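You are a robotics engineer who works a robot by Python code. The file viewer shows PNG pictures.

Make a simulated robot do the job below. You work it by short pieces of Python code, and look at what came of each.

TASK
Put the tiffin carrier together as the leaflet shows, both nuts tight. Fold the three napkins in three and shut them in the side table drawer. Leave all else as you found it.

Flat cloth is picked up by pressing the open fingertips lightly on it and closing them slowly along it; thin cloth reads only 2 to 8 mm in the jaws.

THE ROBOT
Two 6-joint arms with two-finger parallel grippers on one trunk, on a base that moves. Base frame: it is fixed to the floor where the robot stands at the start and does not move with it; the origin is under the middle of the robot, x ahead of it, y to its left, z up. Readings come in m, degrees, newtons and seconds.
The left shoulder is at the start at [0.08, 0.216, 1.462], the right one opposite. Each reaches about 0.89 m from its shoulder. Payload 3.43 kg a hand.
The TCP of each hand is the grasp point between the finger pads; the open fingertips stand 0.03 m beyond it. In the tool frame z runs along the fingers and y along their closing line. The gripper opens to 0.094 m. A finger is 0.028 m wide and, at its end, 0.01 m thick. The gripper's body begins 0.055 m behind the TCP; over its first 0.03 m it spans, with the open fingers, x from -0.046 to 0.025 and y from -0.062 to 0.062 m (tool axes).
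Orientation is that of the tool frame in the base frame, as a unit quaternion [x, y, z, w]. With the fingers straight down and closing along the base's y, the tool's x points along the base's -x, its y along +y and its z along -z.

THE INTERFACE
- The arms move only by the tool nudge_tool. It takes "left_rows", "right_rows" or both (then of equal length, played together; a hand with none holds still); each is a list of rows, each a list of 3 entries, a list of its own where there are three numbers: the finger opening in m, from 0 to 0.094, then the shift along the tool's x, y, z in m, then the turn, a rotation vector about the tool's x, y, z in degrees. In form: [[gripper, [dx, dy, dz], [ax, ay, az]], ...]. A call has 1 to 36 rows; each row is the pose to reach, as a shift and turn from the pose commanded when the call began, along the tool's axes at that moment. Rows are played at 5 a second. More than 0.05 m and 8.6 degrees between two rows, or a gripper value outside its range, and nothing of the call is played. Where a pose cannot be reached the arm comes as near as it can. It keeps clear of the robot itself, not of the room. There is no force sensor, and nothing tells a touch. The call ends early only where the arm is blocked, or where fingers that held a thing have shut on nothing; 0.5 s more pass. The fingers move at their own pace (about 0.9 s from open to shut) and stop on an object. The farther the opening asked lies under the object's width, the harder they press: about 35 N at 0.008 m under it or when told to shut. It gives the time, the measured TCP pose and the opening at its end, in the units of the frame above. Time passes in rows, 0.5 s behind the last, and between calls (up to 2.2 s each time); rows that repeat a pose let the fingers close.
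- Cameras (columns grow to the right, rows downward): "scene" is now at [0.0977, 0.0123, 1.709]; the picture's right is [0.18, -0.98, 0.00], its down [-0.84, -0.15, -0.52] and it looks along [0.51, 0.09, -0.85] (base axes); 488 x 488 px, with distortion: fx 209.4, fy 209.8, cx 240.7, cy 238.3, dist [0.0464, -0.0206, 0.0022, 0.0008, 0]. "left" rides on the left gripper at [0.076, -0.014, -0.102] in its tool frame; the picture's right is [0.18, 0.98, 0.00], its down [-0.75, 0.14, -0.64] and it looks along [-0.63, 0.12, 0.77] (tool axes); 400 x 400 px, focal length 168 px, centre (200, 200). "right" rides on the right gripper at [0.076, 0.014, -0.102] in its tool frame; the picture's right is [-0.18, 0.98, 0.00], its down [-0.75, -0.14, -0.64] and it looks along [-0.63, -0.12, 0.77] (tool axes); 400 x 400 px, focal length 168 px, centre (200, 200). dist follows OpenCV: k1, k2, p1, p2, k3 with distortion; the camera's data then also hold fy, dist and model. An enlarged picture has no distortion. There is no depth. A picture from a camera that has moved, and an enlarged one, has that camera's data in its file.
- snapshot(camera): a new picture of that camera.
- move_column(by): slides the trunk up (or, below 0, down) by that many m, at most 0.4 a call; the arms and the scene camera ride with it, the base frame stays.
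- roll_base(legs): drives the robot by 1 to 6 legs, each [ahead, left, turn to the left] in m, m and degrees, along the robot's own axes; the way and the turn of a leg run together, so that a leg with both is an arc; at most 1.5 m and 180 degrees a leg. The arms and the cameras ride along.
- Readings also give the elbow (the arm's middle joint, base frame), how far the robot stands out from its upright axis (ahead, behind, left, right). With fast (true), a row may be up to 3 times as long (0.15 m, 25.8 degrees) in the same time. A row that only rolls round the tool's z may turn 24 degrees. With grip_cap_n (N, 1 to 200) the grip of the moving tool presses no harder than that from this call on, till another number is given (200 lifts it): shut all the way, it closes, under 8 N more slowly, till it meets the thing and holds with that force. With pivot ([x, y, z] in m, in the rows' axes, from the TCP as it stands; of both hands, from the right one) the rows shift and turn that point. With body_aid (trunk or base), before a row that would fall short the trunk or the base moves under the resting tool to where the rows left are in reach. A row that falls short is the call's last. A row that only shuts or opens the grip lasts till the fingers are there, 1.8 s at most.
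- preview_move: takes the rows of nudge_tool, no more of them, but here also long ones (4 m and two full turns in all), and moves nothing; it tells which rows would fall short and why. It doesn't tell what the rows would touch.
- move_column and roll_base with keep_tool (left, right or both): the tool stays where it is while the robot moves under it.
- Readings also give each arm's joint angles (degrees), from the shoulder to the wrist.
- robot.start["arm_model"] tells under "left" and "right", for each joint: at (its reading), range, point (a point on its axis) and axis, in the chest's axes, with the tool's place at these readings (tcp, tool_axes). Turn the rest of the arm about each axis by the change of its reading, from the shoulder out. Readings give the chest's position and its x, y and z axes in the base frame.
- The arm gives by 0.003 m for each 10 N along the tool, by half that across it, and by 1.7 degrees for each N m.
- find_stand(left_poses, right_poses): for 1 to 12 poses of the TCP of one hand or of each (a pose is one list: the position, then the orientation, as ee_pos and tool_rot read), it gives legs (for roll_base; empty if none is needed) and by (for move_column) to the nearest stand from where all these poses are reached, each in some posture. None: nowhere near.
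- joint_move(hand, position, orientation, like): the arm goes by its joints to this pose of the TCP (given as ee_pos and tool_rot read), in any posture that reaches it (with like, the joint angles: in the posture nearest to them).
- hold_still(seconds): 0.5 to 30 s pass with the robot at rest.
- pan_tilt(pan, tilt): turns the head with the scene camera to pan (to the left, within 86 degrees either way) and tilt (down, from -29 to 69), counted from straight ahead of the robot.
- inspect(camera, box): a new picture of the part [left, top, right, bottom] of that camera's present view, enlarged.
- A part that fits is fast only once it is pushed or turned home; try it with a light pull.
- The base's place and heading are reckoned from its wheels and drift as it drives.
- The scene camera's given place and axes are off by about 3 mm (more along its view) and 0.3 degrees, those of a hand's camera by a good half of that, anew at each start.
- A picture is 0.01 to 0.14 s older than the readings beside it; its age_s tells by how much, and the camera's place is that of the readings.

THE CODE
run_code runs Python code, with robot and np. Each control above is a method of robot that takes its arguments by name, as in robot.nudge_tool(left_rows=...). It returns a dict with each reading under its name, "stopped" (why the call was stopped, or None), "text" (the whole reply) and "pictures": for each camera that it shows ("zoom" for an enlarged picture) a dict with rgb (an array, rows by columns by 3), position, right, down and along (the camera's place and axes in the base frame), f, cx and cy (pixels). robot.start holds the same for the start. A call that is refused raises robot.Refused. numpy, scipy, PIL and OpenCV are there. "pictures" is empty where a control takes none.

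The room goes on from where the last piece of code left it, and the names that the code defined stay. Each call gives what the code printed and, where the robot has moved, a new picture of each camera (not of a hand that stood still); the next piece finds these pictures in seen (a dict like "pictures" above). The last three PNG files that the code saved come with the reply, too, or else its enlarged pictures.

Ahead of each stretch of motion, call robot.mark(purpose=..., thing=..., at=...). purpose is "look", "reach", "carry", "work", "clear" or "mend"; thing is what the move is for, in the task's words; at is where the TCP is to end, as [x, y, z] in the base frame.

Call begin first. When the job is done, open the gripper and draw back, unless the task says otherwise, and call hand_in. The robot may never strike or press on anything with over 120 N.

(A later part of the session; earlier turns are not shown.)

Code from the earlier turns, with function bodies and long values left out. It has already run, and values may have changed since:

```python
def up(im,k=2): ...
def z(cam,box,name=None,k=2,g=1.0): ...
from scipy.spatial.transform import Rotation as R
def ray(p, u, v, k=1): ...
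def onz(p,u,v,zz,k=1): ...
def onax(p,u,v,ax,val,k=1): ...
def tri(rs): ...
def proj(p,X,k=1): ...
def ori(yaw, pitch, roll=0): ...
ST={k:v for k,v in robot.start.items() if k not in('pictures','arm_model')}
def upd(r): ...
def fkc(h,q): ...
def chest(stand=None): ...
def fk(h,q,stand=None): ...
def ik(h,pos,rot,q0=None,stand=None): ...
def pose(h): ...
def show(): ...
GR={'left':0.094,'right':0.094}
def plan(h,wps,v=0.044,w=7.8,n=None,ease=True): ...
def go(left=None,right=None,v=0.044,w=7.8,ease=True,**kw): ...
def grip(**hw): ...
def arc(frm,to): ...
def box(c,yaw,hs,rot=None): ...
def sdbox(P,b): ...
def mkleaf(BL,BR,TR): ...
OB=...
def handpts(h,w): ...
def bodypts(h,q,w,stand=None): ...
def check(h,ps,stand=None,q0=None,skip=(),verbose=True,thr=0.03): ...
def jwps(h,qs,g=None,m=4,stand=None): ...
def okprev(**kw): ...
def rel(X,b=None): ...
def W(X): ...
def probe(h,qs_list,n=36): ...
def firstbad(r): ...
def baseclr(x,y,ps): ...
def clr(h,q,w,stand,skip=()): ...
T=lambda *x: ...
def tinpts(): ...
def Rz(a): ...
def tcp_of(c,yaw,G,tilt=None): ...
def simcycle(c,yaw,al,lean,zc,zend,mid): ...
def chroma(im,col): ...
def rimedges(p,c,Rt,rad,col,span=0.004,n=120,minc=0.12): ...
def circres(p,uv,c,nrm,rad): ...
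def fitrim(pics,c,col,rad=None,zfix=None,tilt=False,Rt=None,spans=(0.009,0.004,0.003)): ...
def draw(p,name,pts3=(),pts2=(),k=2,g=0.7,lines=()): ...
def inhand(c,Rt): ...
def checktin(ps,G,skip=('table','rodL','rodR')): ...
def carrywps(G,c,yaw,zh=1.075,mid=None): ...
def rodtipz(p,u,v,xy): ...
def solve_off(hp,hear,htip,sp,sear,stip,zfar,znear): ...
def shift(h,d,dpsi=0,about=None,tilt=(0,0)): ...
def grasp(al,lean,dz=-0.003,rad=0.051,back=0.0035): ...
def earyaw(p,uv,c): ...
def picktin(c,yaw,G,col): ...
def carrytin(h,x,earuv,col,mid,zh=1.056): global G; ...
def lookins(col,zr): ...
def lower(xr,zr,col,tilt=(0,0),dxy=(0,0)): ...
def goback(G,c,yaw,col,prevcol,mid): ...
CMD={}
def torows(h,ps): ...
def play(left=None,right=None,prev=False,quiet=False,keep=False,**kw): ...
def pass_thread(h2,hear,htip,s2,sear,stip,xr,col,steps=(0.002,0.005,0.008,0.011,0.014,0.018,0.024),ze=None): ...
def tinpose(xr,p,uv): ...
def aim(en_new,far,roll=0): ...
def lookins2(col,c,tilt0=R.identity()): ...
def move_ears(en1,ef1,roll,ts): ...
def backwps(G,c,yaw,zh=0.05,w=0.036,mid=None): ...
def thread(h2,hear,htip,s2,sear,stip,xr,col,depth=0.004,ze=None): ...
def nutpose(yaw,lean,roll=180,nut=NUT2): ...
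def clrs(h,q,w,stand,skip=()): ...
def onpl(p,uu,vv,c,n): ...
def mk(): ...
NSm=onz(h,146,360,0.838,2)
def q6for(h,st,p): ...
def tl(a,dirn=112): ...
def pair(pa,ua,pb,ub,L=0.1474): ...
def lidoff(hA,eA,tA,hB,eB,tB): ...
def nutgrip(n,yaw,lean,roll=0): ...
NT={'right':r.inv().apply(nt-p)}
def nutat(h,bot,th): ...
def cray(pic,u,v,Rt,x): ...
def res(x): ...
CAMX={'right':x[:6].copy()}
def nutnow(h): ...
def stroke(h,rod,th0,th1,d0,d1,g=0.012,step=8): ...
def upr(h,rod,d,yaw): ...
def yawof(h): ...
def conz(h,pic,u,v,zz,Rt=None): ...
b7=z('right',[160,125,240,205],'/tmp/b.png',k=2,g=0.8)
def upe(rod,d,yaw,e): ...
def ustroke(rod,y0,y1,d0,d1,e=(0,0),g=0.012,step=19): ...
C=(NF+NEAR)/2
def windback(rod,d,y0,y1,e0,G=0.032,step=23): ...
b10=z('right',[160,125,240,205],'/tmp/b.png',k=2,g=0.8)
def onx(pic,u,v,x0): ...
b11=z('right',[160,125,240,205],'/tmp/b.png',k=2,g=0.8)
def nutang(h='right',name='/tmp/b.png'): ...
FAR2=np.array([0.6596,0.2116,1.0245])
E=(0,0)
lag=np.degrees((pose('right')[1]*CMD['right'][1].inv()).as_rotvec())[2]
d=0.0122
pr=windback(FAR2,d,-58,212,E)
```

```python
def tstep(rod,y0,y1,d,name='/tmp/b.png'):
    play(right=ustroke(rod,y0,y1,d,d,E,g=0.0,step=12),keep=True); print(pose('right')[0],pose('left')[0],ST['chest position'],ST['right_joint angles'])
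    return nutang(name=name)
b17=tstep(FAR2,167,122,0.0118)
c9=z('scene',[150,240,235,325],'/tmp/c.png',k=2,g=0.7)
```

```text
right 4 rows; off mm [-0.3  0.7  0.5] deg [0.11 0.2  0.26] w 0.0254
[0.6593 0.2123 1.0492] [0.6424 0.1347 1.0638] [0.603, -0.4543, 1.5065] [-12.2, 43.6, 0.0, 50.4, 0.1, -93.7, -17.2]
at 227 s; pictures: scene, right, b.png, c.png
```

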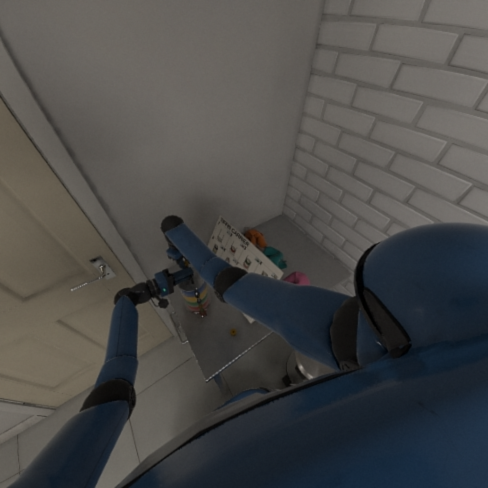

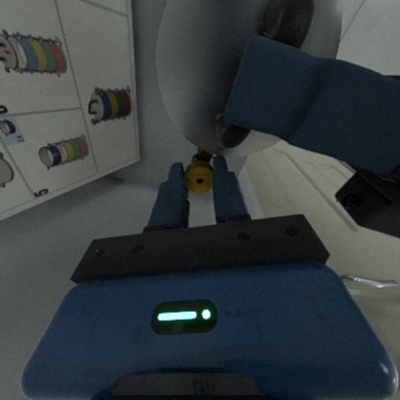

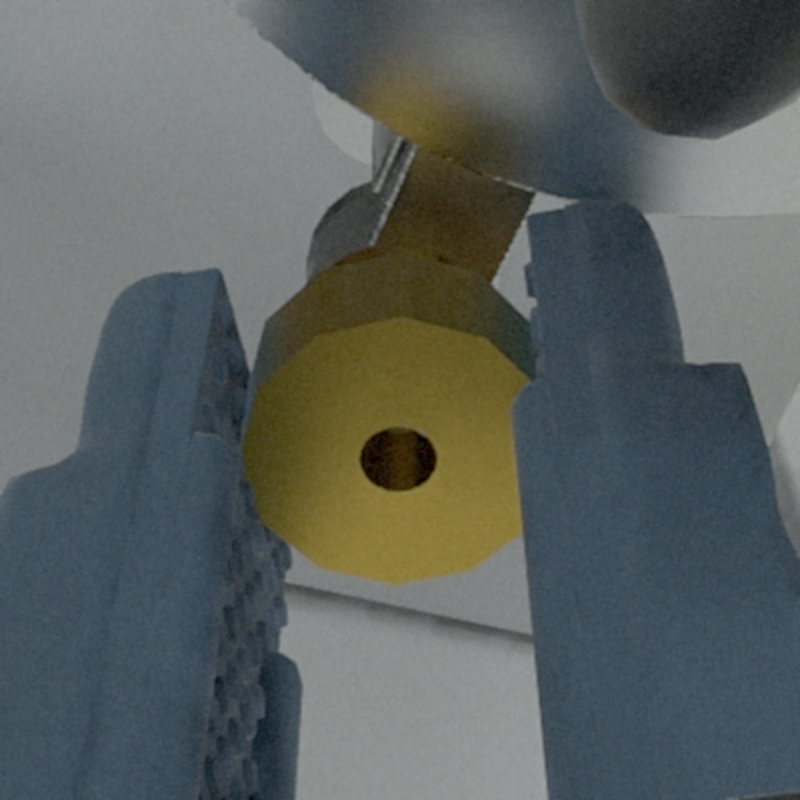

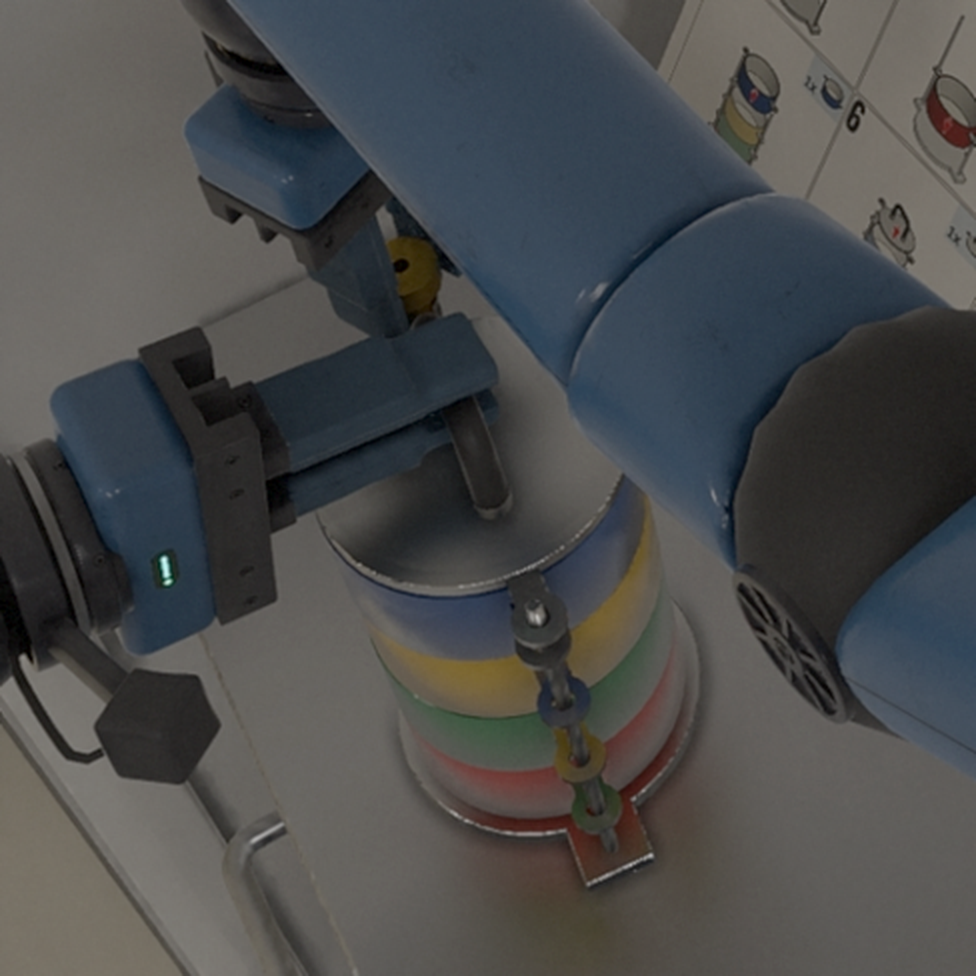

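```python
g3=z('left',[260,40,360,140],'/tmp/a.png',k=2,g=0.7)
g4=z('left',[220,100,360,240],'/tmp/b.png',k=2,g=0.7)
print(proj(g3,[[0.6578,0.0637,1.026],[0.6578,0.0637,1.0138]],2))
```

```text
[[191.2844 378.2692]
 [333.181  408.1997]]
at 227 s; pictures: a.png, b.png
```

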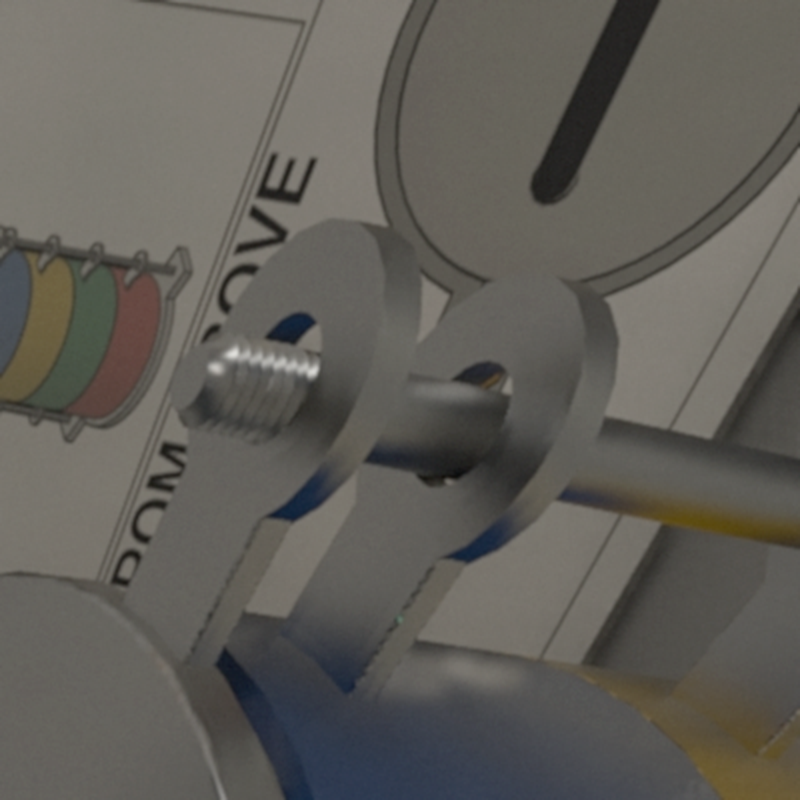

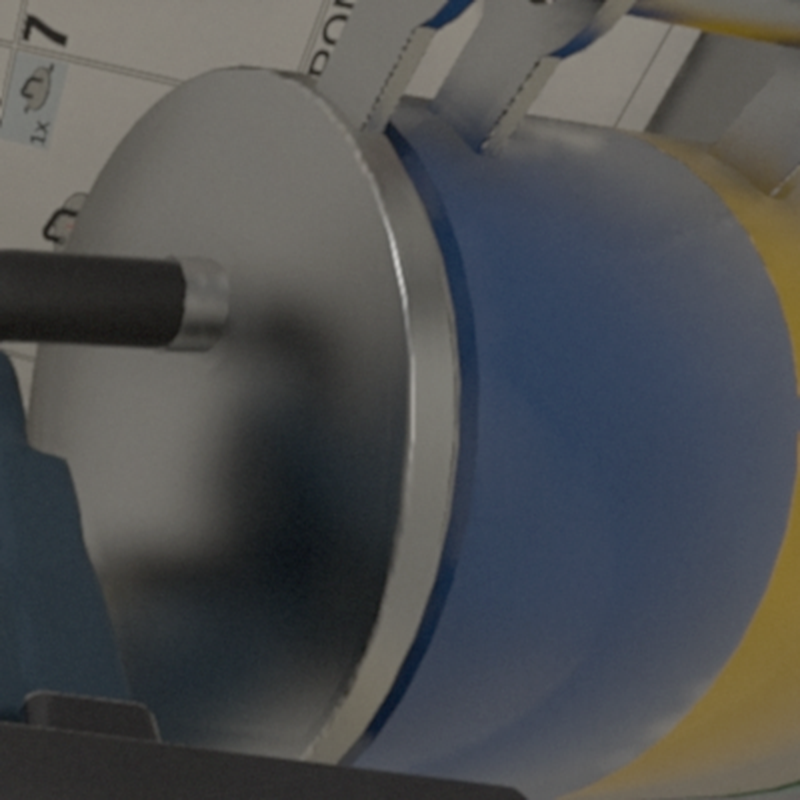

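```python
pl,rl=CMD['left']; Rx=R.from_euler('x',1.6,degrees=True)
robot.mark(purpose='mend',thing='tiffin carrier lid',at=pl.round(3).tolist())
play(left=[(pl+[0,0,-0.0003],R.from_euler('x',0.8,degrees=True)*rl,0.002),(pl+[0,0,-0.0006],Rx*rl,0.002)],keep=True); show()
g3=z('left',[260,40,360,140],'/tmp/a.png',k=2,g=0.7)
g4=z('left',[220,100,360,240],'/tmp/b.png',k=2,g=0.7)
```

```text
left 2 rows; off mm [ 0.9 -0.5  1.9] deg [ 0.65 -0.12 -0.19] w 0.0109
left [0.6423 0.134  1.0624] z [ 0.976  0.14  -0.166] y [-0.17   0.015 -0.985] w 0.0109 q [-9.6, 25.6, 0.0, 53.0, 83.2, -73.6, -11.4] elb [0.407, -0.197, 1.196]
right [0.6593 0.2123 1.0491] z [-0.002  0.001 -1.   ] y [-0.849 -0.528  0.001] w 0.0254 q [-12.3, 43.7, 0.0, 50.1, 0.0, -93.7, -16.8] elb [0.743, -0.097, 1.27]
base [0.6035, -0.4564, 92.8] chest [0.6032, -0.4544, 1.5065] out [0.71, 0.36, 0.37, 0.33] t 227.7
at 228 s; pictures: scene, a.png, b.png
```

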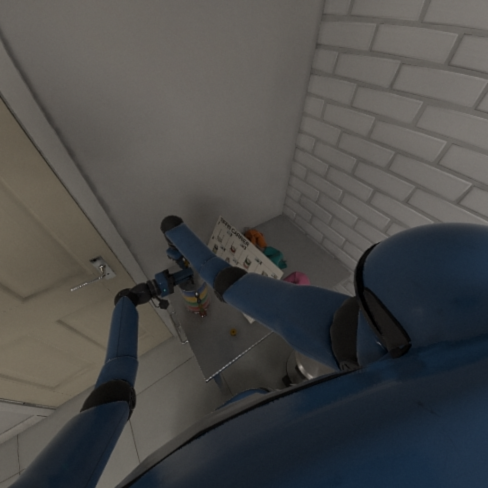

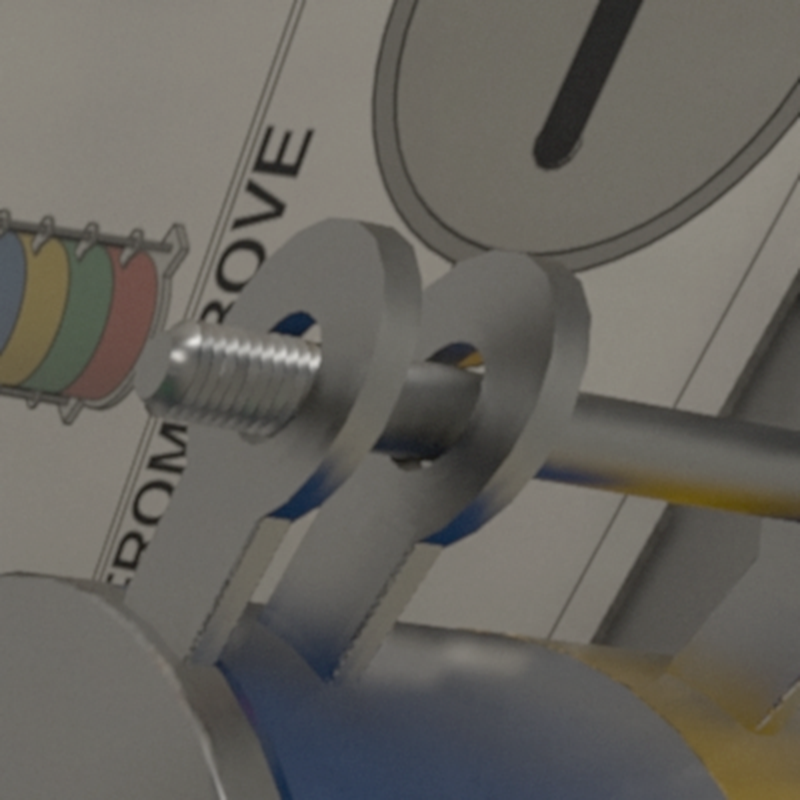

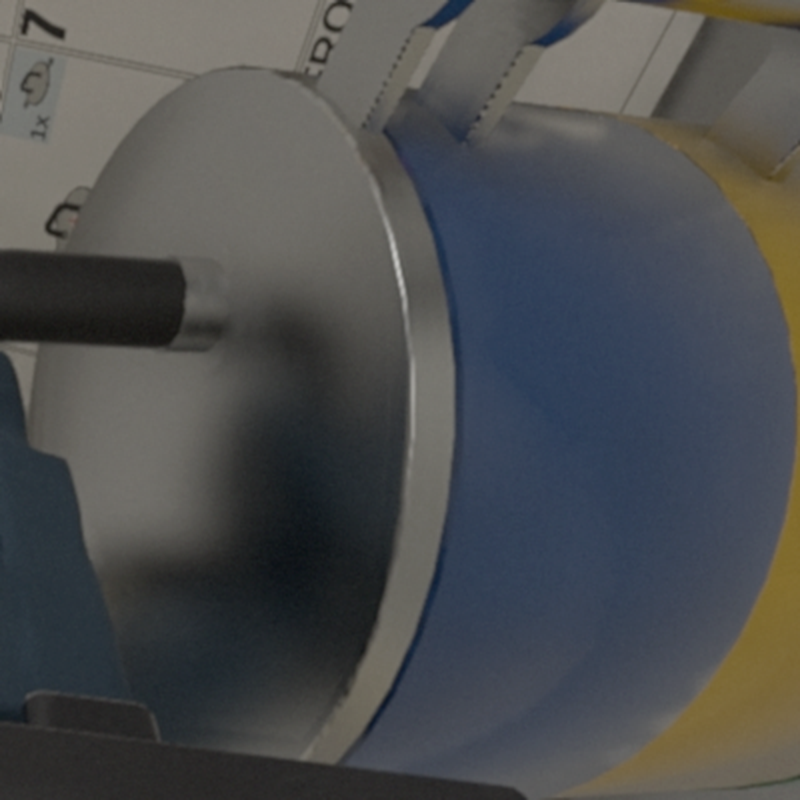

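```python
robot.mark(purpose='work',thing='nut',at=CMD['right'][0].round(3).tolist())
b18=tstep(FAR2,122,77,0.0118)
g3=z('left',[260,40,360,140],'/tmp/a.png',k=2,g=0.7)
```

```text
right 4 rows; off mm [0.3 0.7 0.3] deg [ 0.39 -0.13 -0.07] w 0.0254
[0.6599 0.2123 1.049 ] [0.6424 0.1343 1.0626] [0.6035, -0.4546, 1.5065] [-12.3, 43.5, 0.0, 50.4, -0.2, -93.6, 28.2]
at 229 s; pictures: scene, right, b.png, a.png
```

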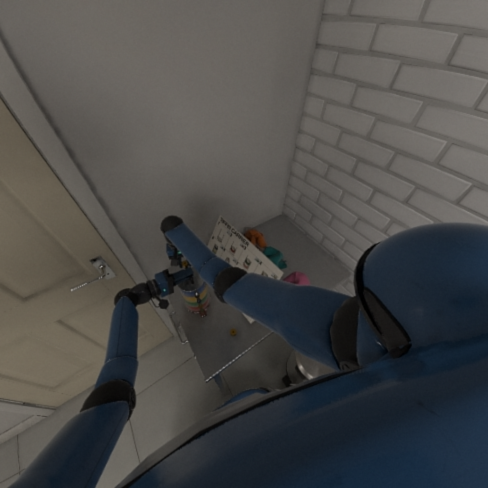

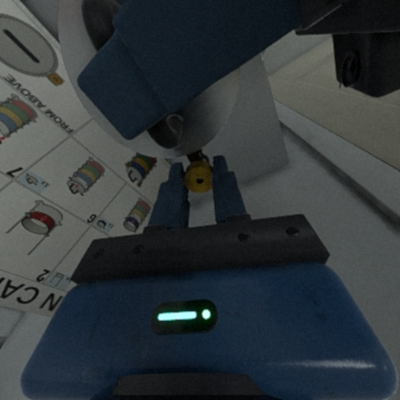

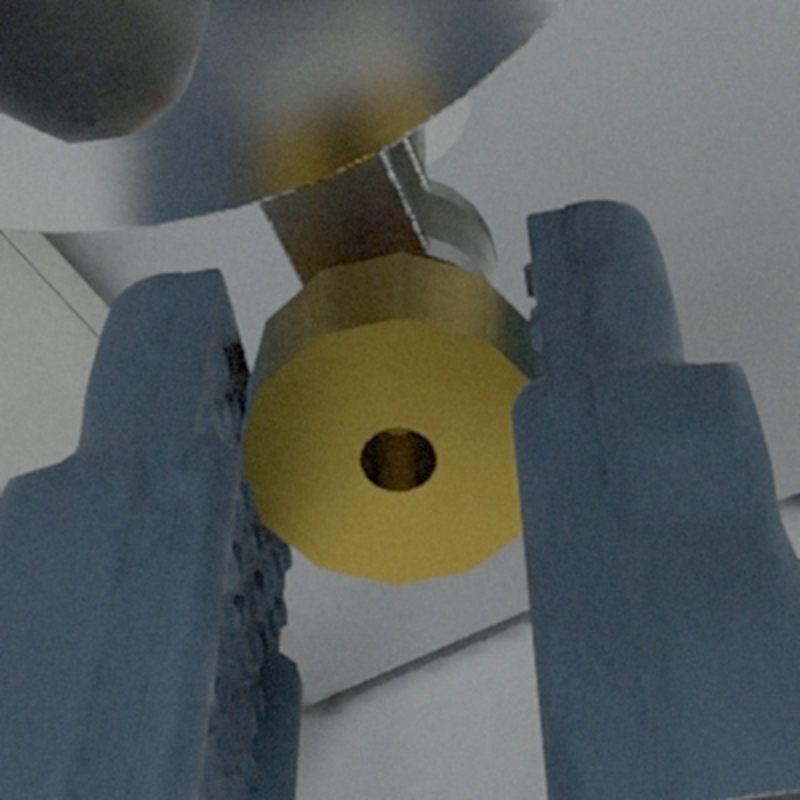

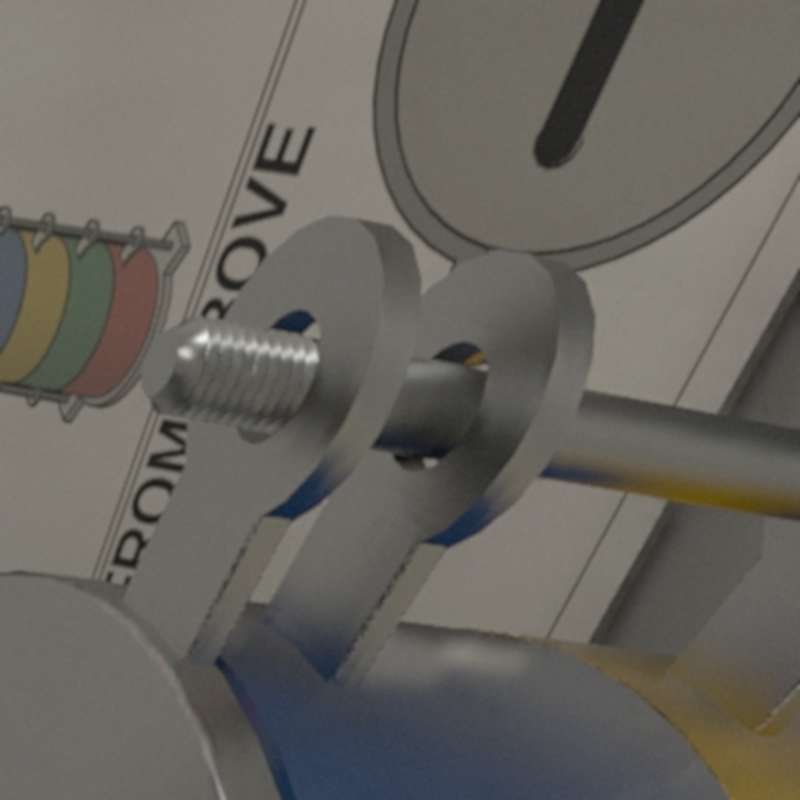

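```python
OB['lhand']=box([0.60,0.13,1.07],8,[0.075,0.03,0.035]); OB['handle']=box([*C[:2],1.04],90,[0.034,0.006,0.026])
p0,r0=CMD['right']; GR['right']=0.036
hov=np.r_[NSm[:2],0.853+0.045]
wp=[(p0+[0,0,0.03],ori(85,0,0)),(np.array([0.72,0.175,1.09]),ori(110,0,0)),(np.array([0.765,0.05,1.03]),ori(155,0,0),0.045),(hov,ori(200,0,0),0.048)]
ps=plan('right',wp); ps=[(p0,r0,0.036)]*2+ps
Q,_,_=check('right',ps,thr=0.035); okprev(right=ps)
```

```text
right 20 rows, ik err 0.0 q end [-10.  -8.   0.  98.  -0. -90. -97.] min [ -12.   -8.    0.   50.   -0. -112.  -97.] max [ -4.  44.   0. 102.  -0. -90.  28.] step 9.0
   near: {('hand', 'rodL'): (0.005, 1), ('hand', 'stack'): (0.009, 1), ('hand', 'nutS'): (0.029, 19), ('hand', 'handle'): (0.014, 5), ('hand', 'lhand'): (0.008, 5)}
20 rows: every row is in reach
at 229 s; pictures: scene
```

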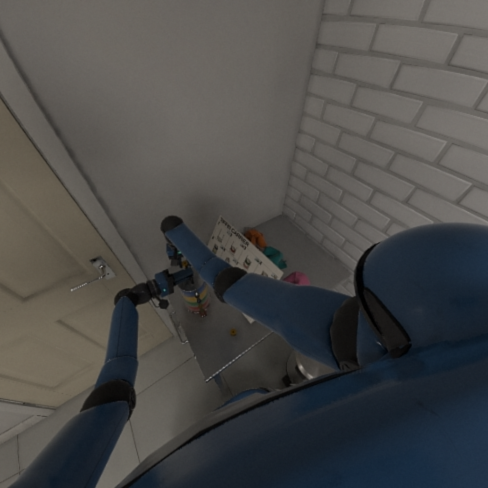

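```python
wp[1]=(np.array([0.725,0.19,1.09]),ori(110,0,0))
ps=plan('right',wp); ps=[(p0,r0,0.036)]*2+ps
check('right',ps,thr=0.025)
robot.mark(purpose='reach',thing='nut',at=[0.745,-0.07,0.853])
play(right=ps); show()
s=robot.snapshot(camera='right')['pictures']['right']; u,v=proj(s,[NSm])[0]
a5=z('right',[int(u)-40,int(v)-40,int(u)+40,int(v)+40],'/tmp/a.png',k=2,g=0.8); print(proj(a5,[NSm],2))
c9=z('scene',[165,255,235,325],'/tmp/c.png',k=2,g=0.7)
```

```text
right 20 rows, ik err 0.0 q end [-10.  -8.   0.  98.  -0. -90. -97.] min [ -12.   -8.    0.   50.   -0. -112.  -97.] max [ -4.  44.   0. 103.  -0. -90.  28.] step 10.0
   near: {('hand', 'rodL'): (0.005, 1), ('hand', 'stack'): (0.009, 1), ('hand', 'handle'): (0.019, 4), ('hand', 'lhand'): (0.015, 5)}
right 20 rows; off mm [-0.7 -1.  -0.3] deg [ 0.06 -0.34  0.04] w 0.048
left [0.6424 0.1342 1.0625] z [ 0.975  0.142 -0.168] y [-0.172  0.015 -0.985] w 0.0109 q [-9.6, 25.6, 0.0, 53.0, 83.1, -73.5, -11.3] elb [0.407, -0.197, 1.196]
right [ 0.7446 -0.0708  0.8977] z [ 0.006  0.001 -1.   ] y [ 0.343 -0.939  0.001] w 0.048 q [-10.8, -8.2, 0.0, 97.7, -0.3, -89.6, -96.3] elb [0.818, -0.379, 1.143]
base [0.6035, -0.4563, 92.8] chest [0.6035, -0.4549, 1.5065] out [0.63, 0.36, 0.37, 0.33] t 233.8
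[[400.9838 402.8206]]
at 234 s; pictures: scene, right, a.png, c.png
```

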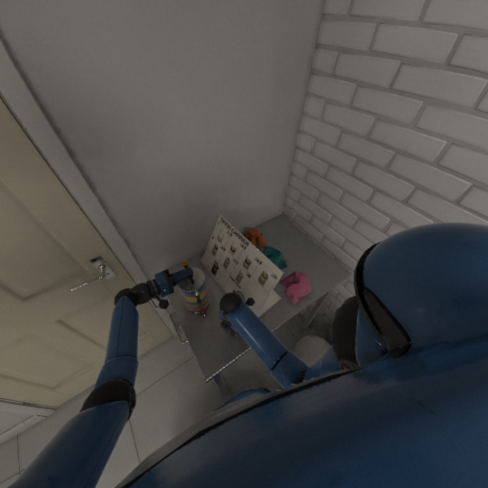

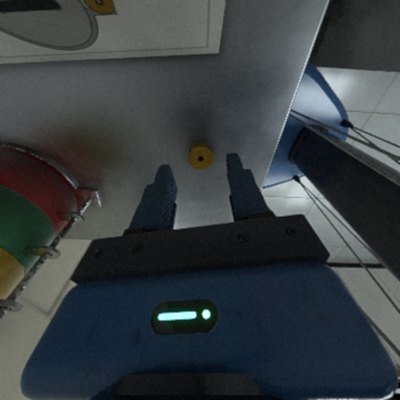

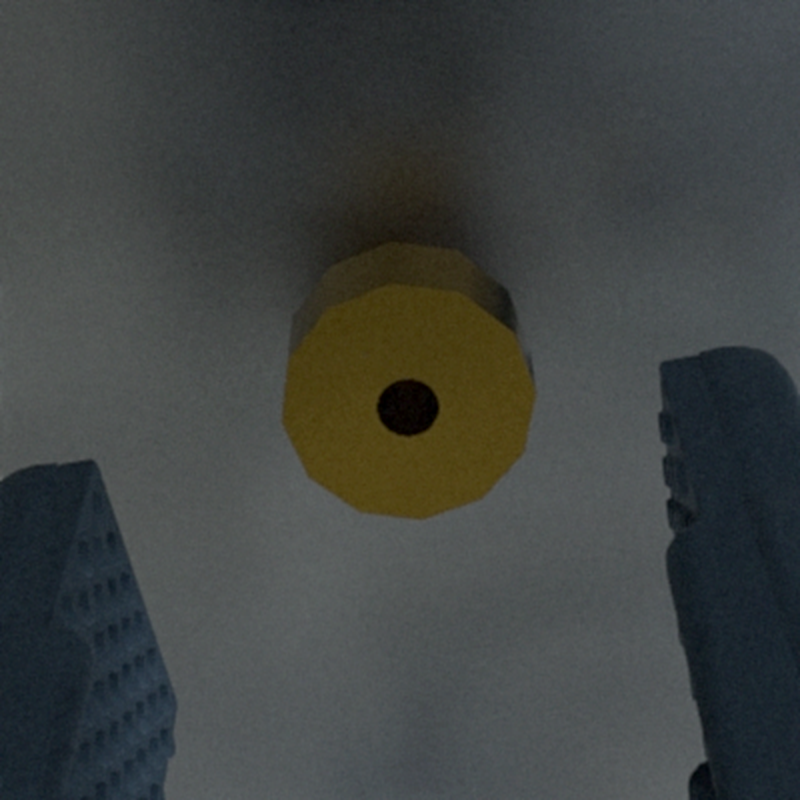

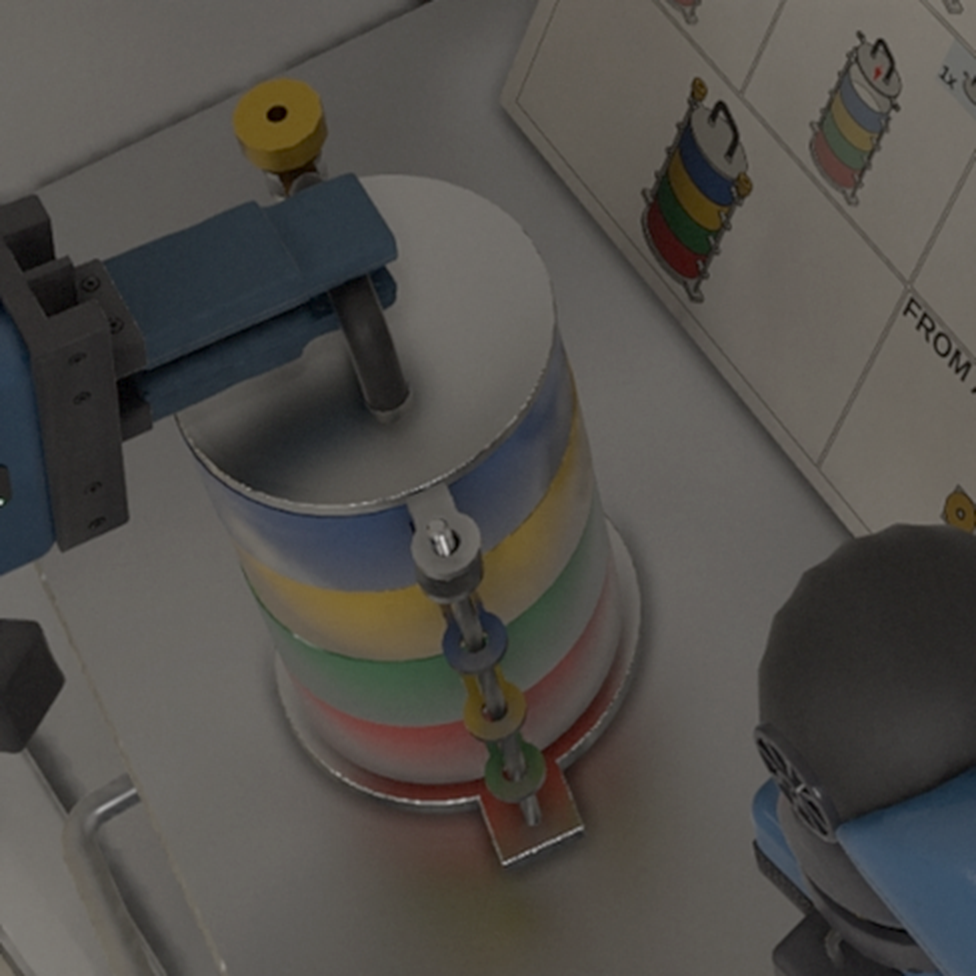

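```python
p,r=pose('right'); print(r.inv().apply(np.array(a5['position'])-p), CAMX)
c=conz('right',a5,408,407,0.8385); print(c, np.linalg.norm(conz('right',a5,283,418,0.8385)-conz('right',a5,536,393,0.8385)))
for nm,pic,uv,yw in (('b10',b10,(398,573),272),('b11',b11,(400,577),110),('b7',b7,(405,592),170)):
    rr=ori(yw,0,0); o,dd=ray(pic,*uv,2); dt=rr.inv().apply(dd); o_t=np.array([0.076,0.014,-0.102])
    print(nm,np.array(o).round(4),(o_t+dt*(0.016+0.102)/dt[2]).round(4))
```

```text
[ 0.0779  0.0136 -0.1013] {'right': array([ 0.0022,  0.0014, -0.0002,  0.0007,  0.0013, -0.0022])}
[ 0.748  -0.0711  0.8385] 0.026236564048750886
b10 [0.6729 0.2893 1.1516] [-0.002  -0.0009  0.016 ]
b11 [0.6728 0.1358 1.1504] [-0.0028 -0.0018  0.016 ]
b7 [0.7356 0.1837 1.153 ] [-0.0037 -0.0009  0.016 ]
at 234 s; pictures: none, as the robot has not moved
```

```python
s=robot.snapshot(camera='right'); print([k for k in s.keys()]); 
print(pose('right')[0]); upd(s); p,r=pose('right'); print(p, r.inv().apply(np.array(s['pictures']['right']['position'])-p), r.inv().apply(np.array(a5['position'])-p))
for k_,pic in (('snap',s['pictures']['right']),('seen',seen.get('right') if seen else None)):
    if pic: print(k_,pic['position'],r.inv().apply(np.array([pic['right'],pic['down'],pic['along']])).round(4))
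```

```text
['stopped', 'text', 'taken', 'pictures']
[ 0.7446 -0.0708  0.8977]
[ 0.7446 -0.0708  0.8977] [ 0.0779  0.0136 -0.1013] [ 0.0779  0.0136 -0.1013]
snap [ 0.8218 -0.057   0.9995] [[-0.186   0.9825 -0.0013]
 [-0.7533 -0.1433 -0.6418]
 [-0.6308 -0.1184  0.7669]]
seen [ 0.8218 -0.057   0.9995] [[-0.186   0.9825 -0.0013]
 [-0.7533 -0.1433 -0.6418]
 [-0.6308 -0.1184  0.7669]]
at 234 s; pictures: none, as the robot has not moved
```

```python
pg=np.array([0.7468,-0.0715,0.854]); rg=ori(202,0,0)
play(right=plan('right',[(pg,rg,0.04)],v=0.025)); grip(right=0.012); show()
a6=z('right',[160,125,240,205],'/tmp/a.png',k=2,g=0.7)
```

```text
right 4 rows; off mm [0.1 0.5 0.1] deg [ 0.    0.   -0.32] w 0.041
{'right': 0.0242} None
left [0.6424 0.1342 1.0625] z [ 0.975  0.142 -0.168] y [-0.172  0.015 -0.985] w 0.0109 q [-9.6, 25.6, 0.0, 53.0, 83.2, -73.5, -11.3] elb [0.407, -0.197, 1.196]
right [ 0.747  -0.0709  0.854 ] z [ 0.  0. -1.] y [ 0.369 -0.929  0.   ] w 0.0242 q [-10.2, -7.0, 0.0, 88.6, 0.0, -81.5, -98.6] elb [0.817, -0.372, 1.143]
base [0.6035, -0.4563, 92.8] chest [0.6035, -0.4548, 1.5065] out [0.63, 0.36, 0.37, 0.33] t 236.2
at 236 s; pictures: scene, right, a.png
```

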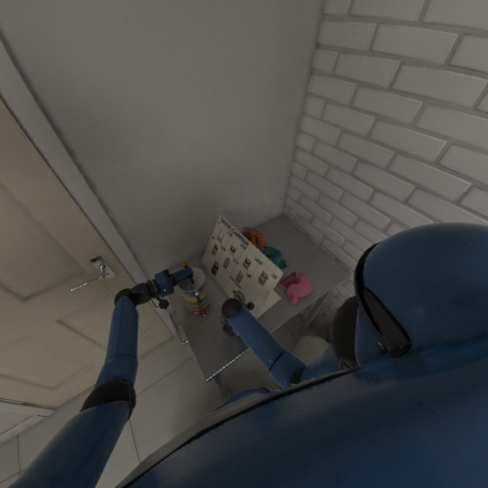

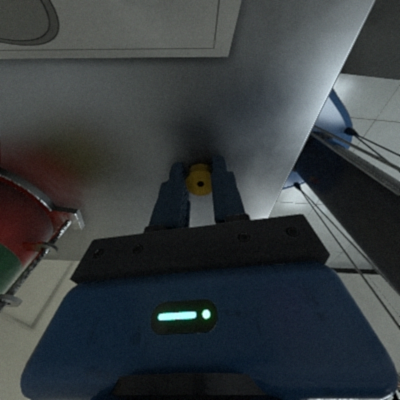

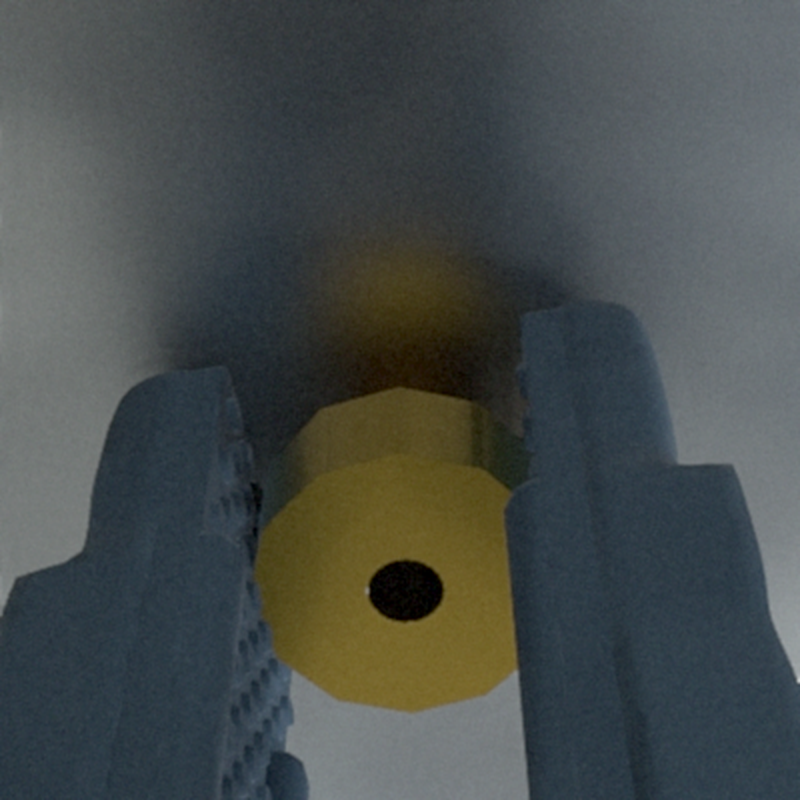

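```python
NEAR=np.array([0.6578,0.0640,1.0245]); NT['right']=np.array([-0.001,0,0.0155])
def nutp(bot,yaw,tilt=0):
    r=R.from_euler('x',tilt,degrees=True)*ori(yaw,0,0); return np.array(bot)-r.apply(NT['right']+[0,0,0.02]),r
wp=[(np.array([0.74,-0.06,0.92]),ori(215,0,0)),nutp([0.70,0.0,1.03],248,8),nutp(NEAR+[0,0,0.018],268,3)]
ps=plan('right',wp); check('right',ps,thr=0.035)
if okprev(right=ps):
    robot.mark(purpose='carry',thing='nut',at=wp[-1][0].round(3).tolist())
    play(right=ps); show()
    b3=z('right',[160,125,240,205],'/tmp/b.png',k=2,g=0.8); print(proj(b3,[NEAR],2))
    g3=z('left',[210,10,330,130],'/tmp/a.png',k=2,g=0.7); print(proj(g3,[NEAR],2))
    c9=z('scene',[175,268,215,308],'/tmp/c.png',k=2,g=0.7)
```

```text
right 11 rows, ik err 0.0 q end [ -18.   18.    0.   99.   -1. -114. -158.] min [ -18.   -7.    0.   92.   -3. -114. -158.] max [ -10.   18.    0.  117.    0.  -85. -102.] step 7.0
   near: {('hand', 'table'): (0.023, 0), ('hand', 'rodR'): (0.022, 10), ('hand', 'nutS'): (0.003, 0), ('hand', 'handle'): (0.023, 10), ('hand', 'lhand'): (0.026, 10)}
11 rows: every row is in reach
right 11 rows; off mm [0.3 0.1 0.6] deg [0.09 0.27 0.14] w 0.0242
left [0.6424 0.1341 1.0625] z [ 0.975  0.142 -0.168] y [-0.172  0.015 -0.985] w 0.0109 q [-9.6, 25.6, 0.0, 53.0, 83.2, -73.5, -11.3] elb [0.407, -0.197, 1.196]
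right [0.6581 0.0632 1.0786] z [-0.005  0.054 -0.999] y [ 0.999 -0.032 -0.007] w 0.0242 q [-17.7, 17.6, 0.0, 99.4, -0.9, -113.9, -158.0] elb [0.764, -0.229, 1.172]
base [0.6035, -0.4564, 92.8] chest [0.6035, -0.4548, 1.5065] out [0.63, 0.36, 0.37, 0.33] t 238.9
[[395.2232 378.5442]]
[[478.4878 509.3634]]
at 239 s; pictures: scene, right, b.png, a.png, c.png
```

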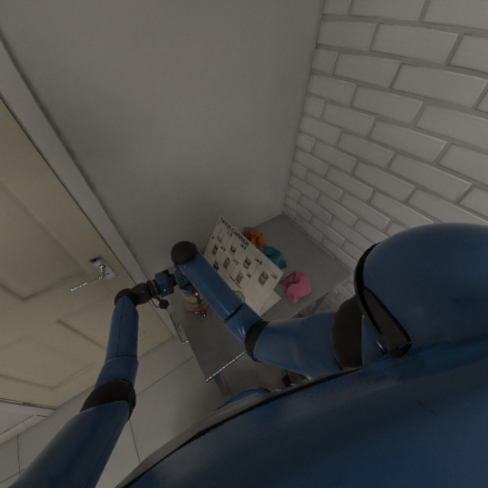

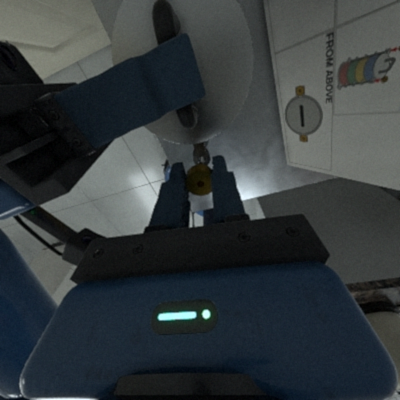

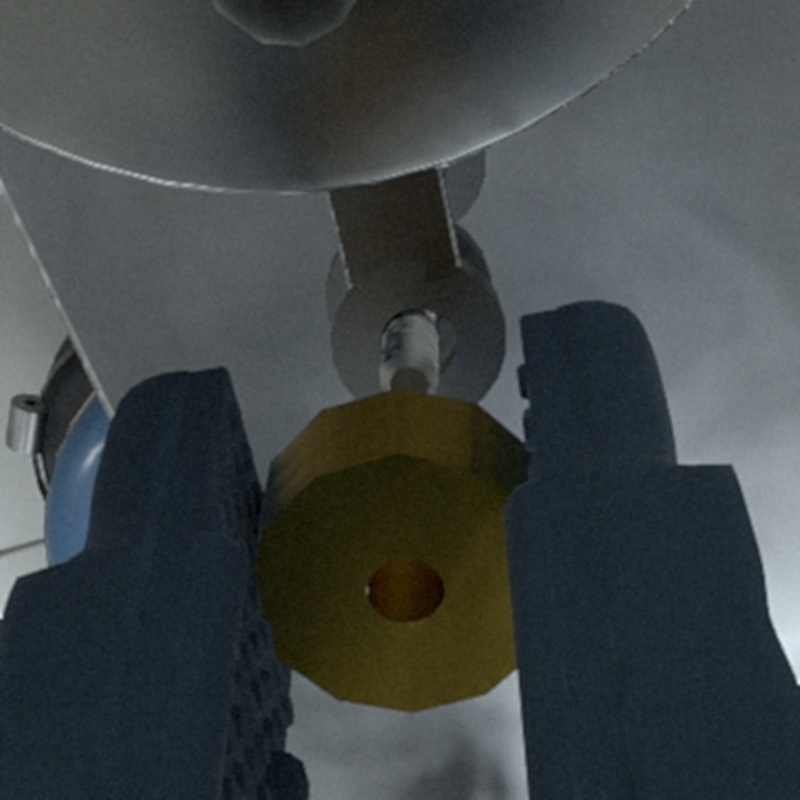

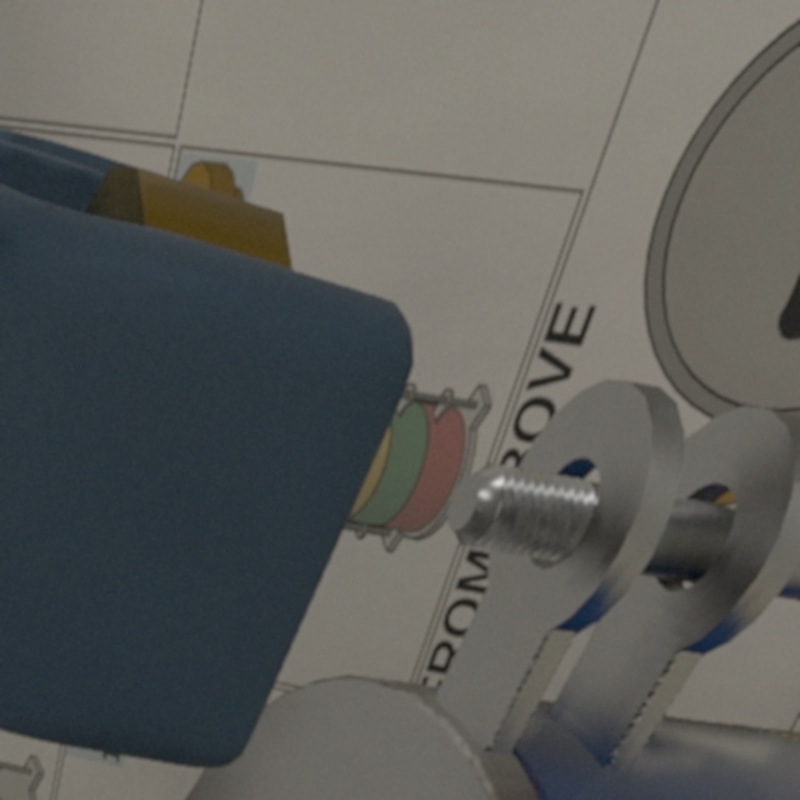

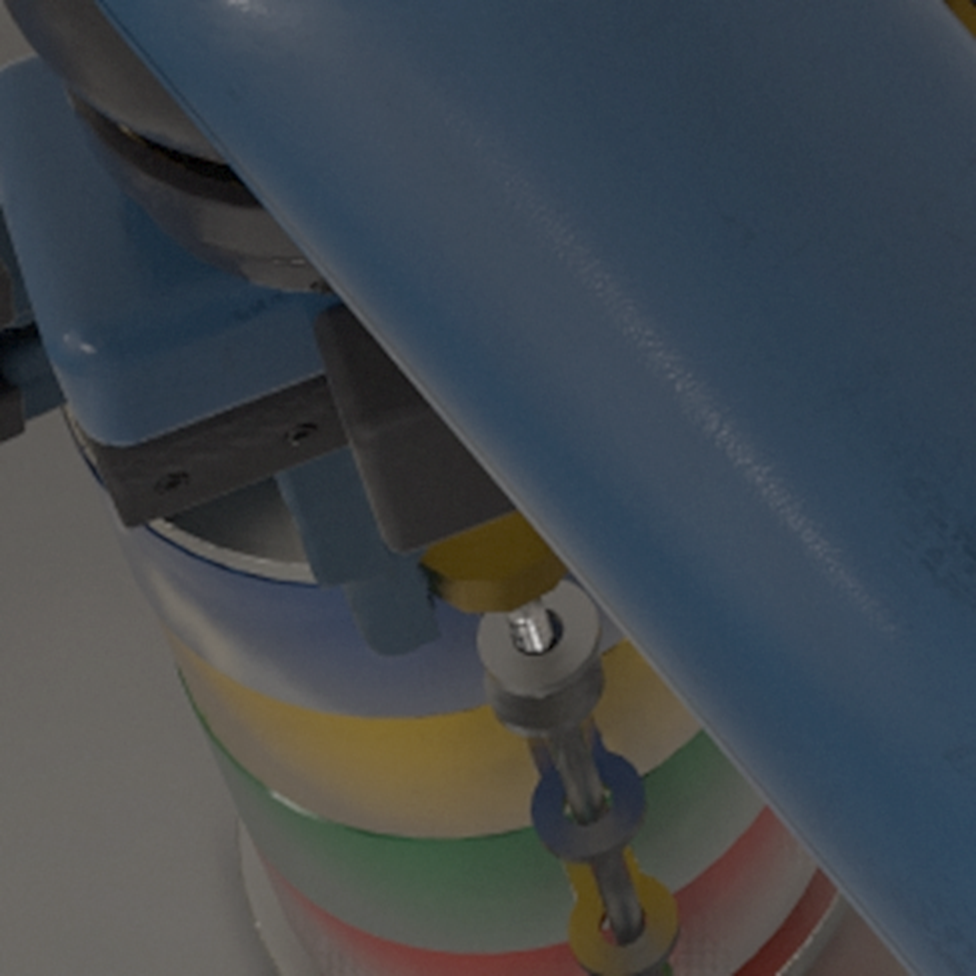

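```python
p,r=pose('right'); c=conz('right',b3,410,386,1.0245); dpos=np.array(b3['position'])-(p+r.apply([0.076,0.014,-0.102])); print(c,dpos,c-dpos)
NEAR=np.r_[(c-dpos/2)[:2],1.0245]; print(NEAR)
ps=[(*nutp(NEAR+[0,0,dz],268,t),0.012) for dz,t in ((0.012,2),(0.006,1),(0.002,0),(-0.001,0),(-0.004,0),(-0.0055,0))]
play(right=ps,keep=True); print(pose('right')[0])
b4=z('right',[160,125,240,205],'/tmp/b.png',k=2,g=0.7)
g3=z('left',[240,30,360,150],'/tmp/a.png',k=2,g=0.7)
```

```text
[0.6606 0.0652 1.0245] [ 0.0014  0.0011 -0.0005] [0.6592 0.0641 1.025 ]
[0.6599 0.0646 1.0245]
right 6 rows; off mm [-0.2 -0.3  6.5] deg [ 0.16 -0.    0.22] w 0.0242
[0.6597 0.0653 1.061 ]
at 240 s; pictures: scene, right, b.png, a.png
```

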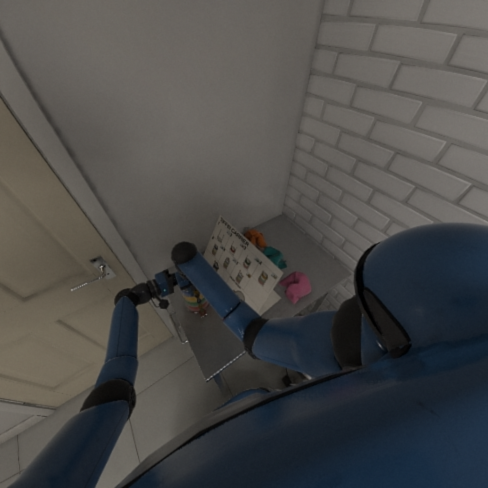

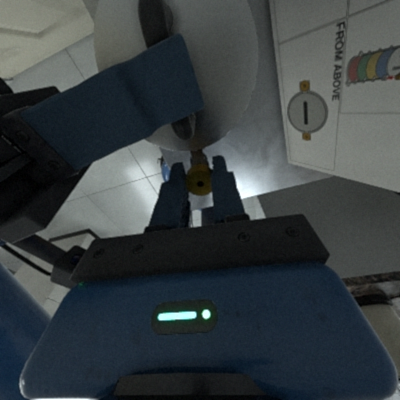

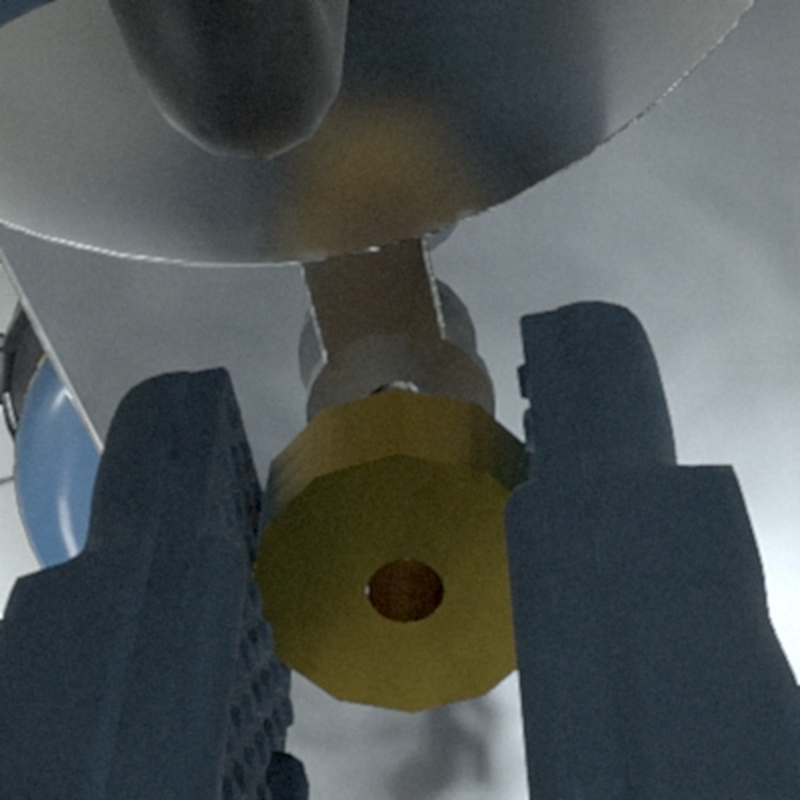

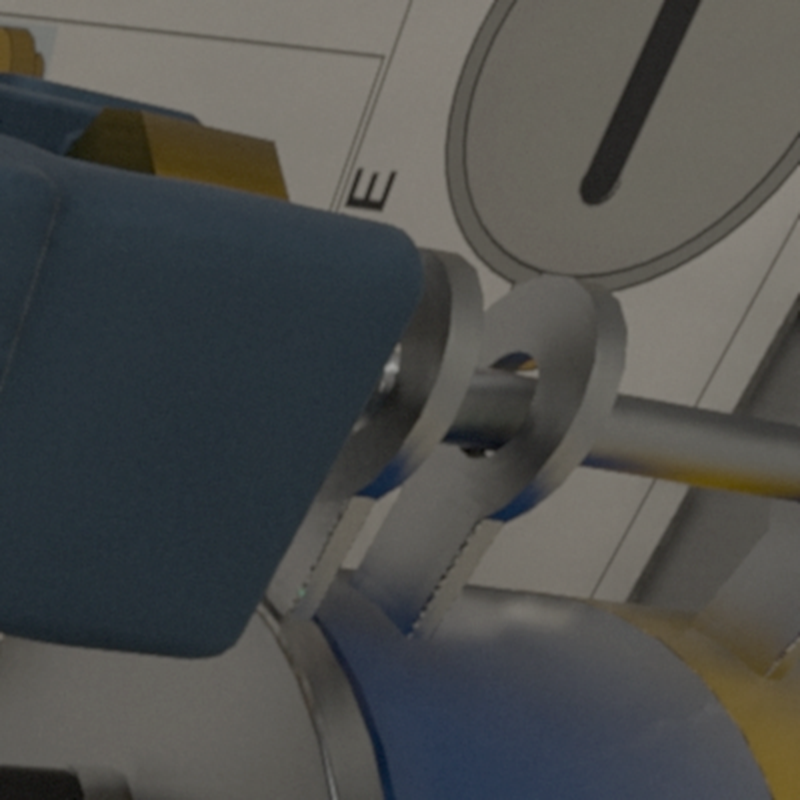

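```python
robot.mark(purpose='mend',thing='nut',at=[0.6585,0.065,1.055])
N0=NEAR.copy(); NEAR=np.array([0.6584,0.0642,1.0245])
ps=[(*nutp(N0+[0,0,0.0],268,0),0.012),(*nutp((N0+NEAR)/2+[0,0,0.0],263,0),0.012),(*nutp(NEAR+[0,0,-0.0005],257,0),0.012),(*nutp(NEAR+[0,0,-0.002],250,0),0.012)]
play(right=ps,keep=True); print(pose('right')[0])
b4=z('right',[160,125,240,205],'/tmp/b.png',k=2,g=0.7)
g3=z('left',[240,30,360,150],'/tmp/a.png',k=2,g=0.7)
```

```text
right 4 rows; off mm [ 0.1  0.2 -0.7] deg [ 0.13 -0.19 -0.36] w 0.0242
[0.6588 0.0653 1.0573]
at 241 s; pictures: scene, right, b.png, a.png
```

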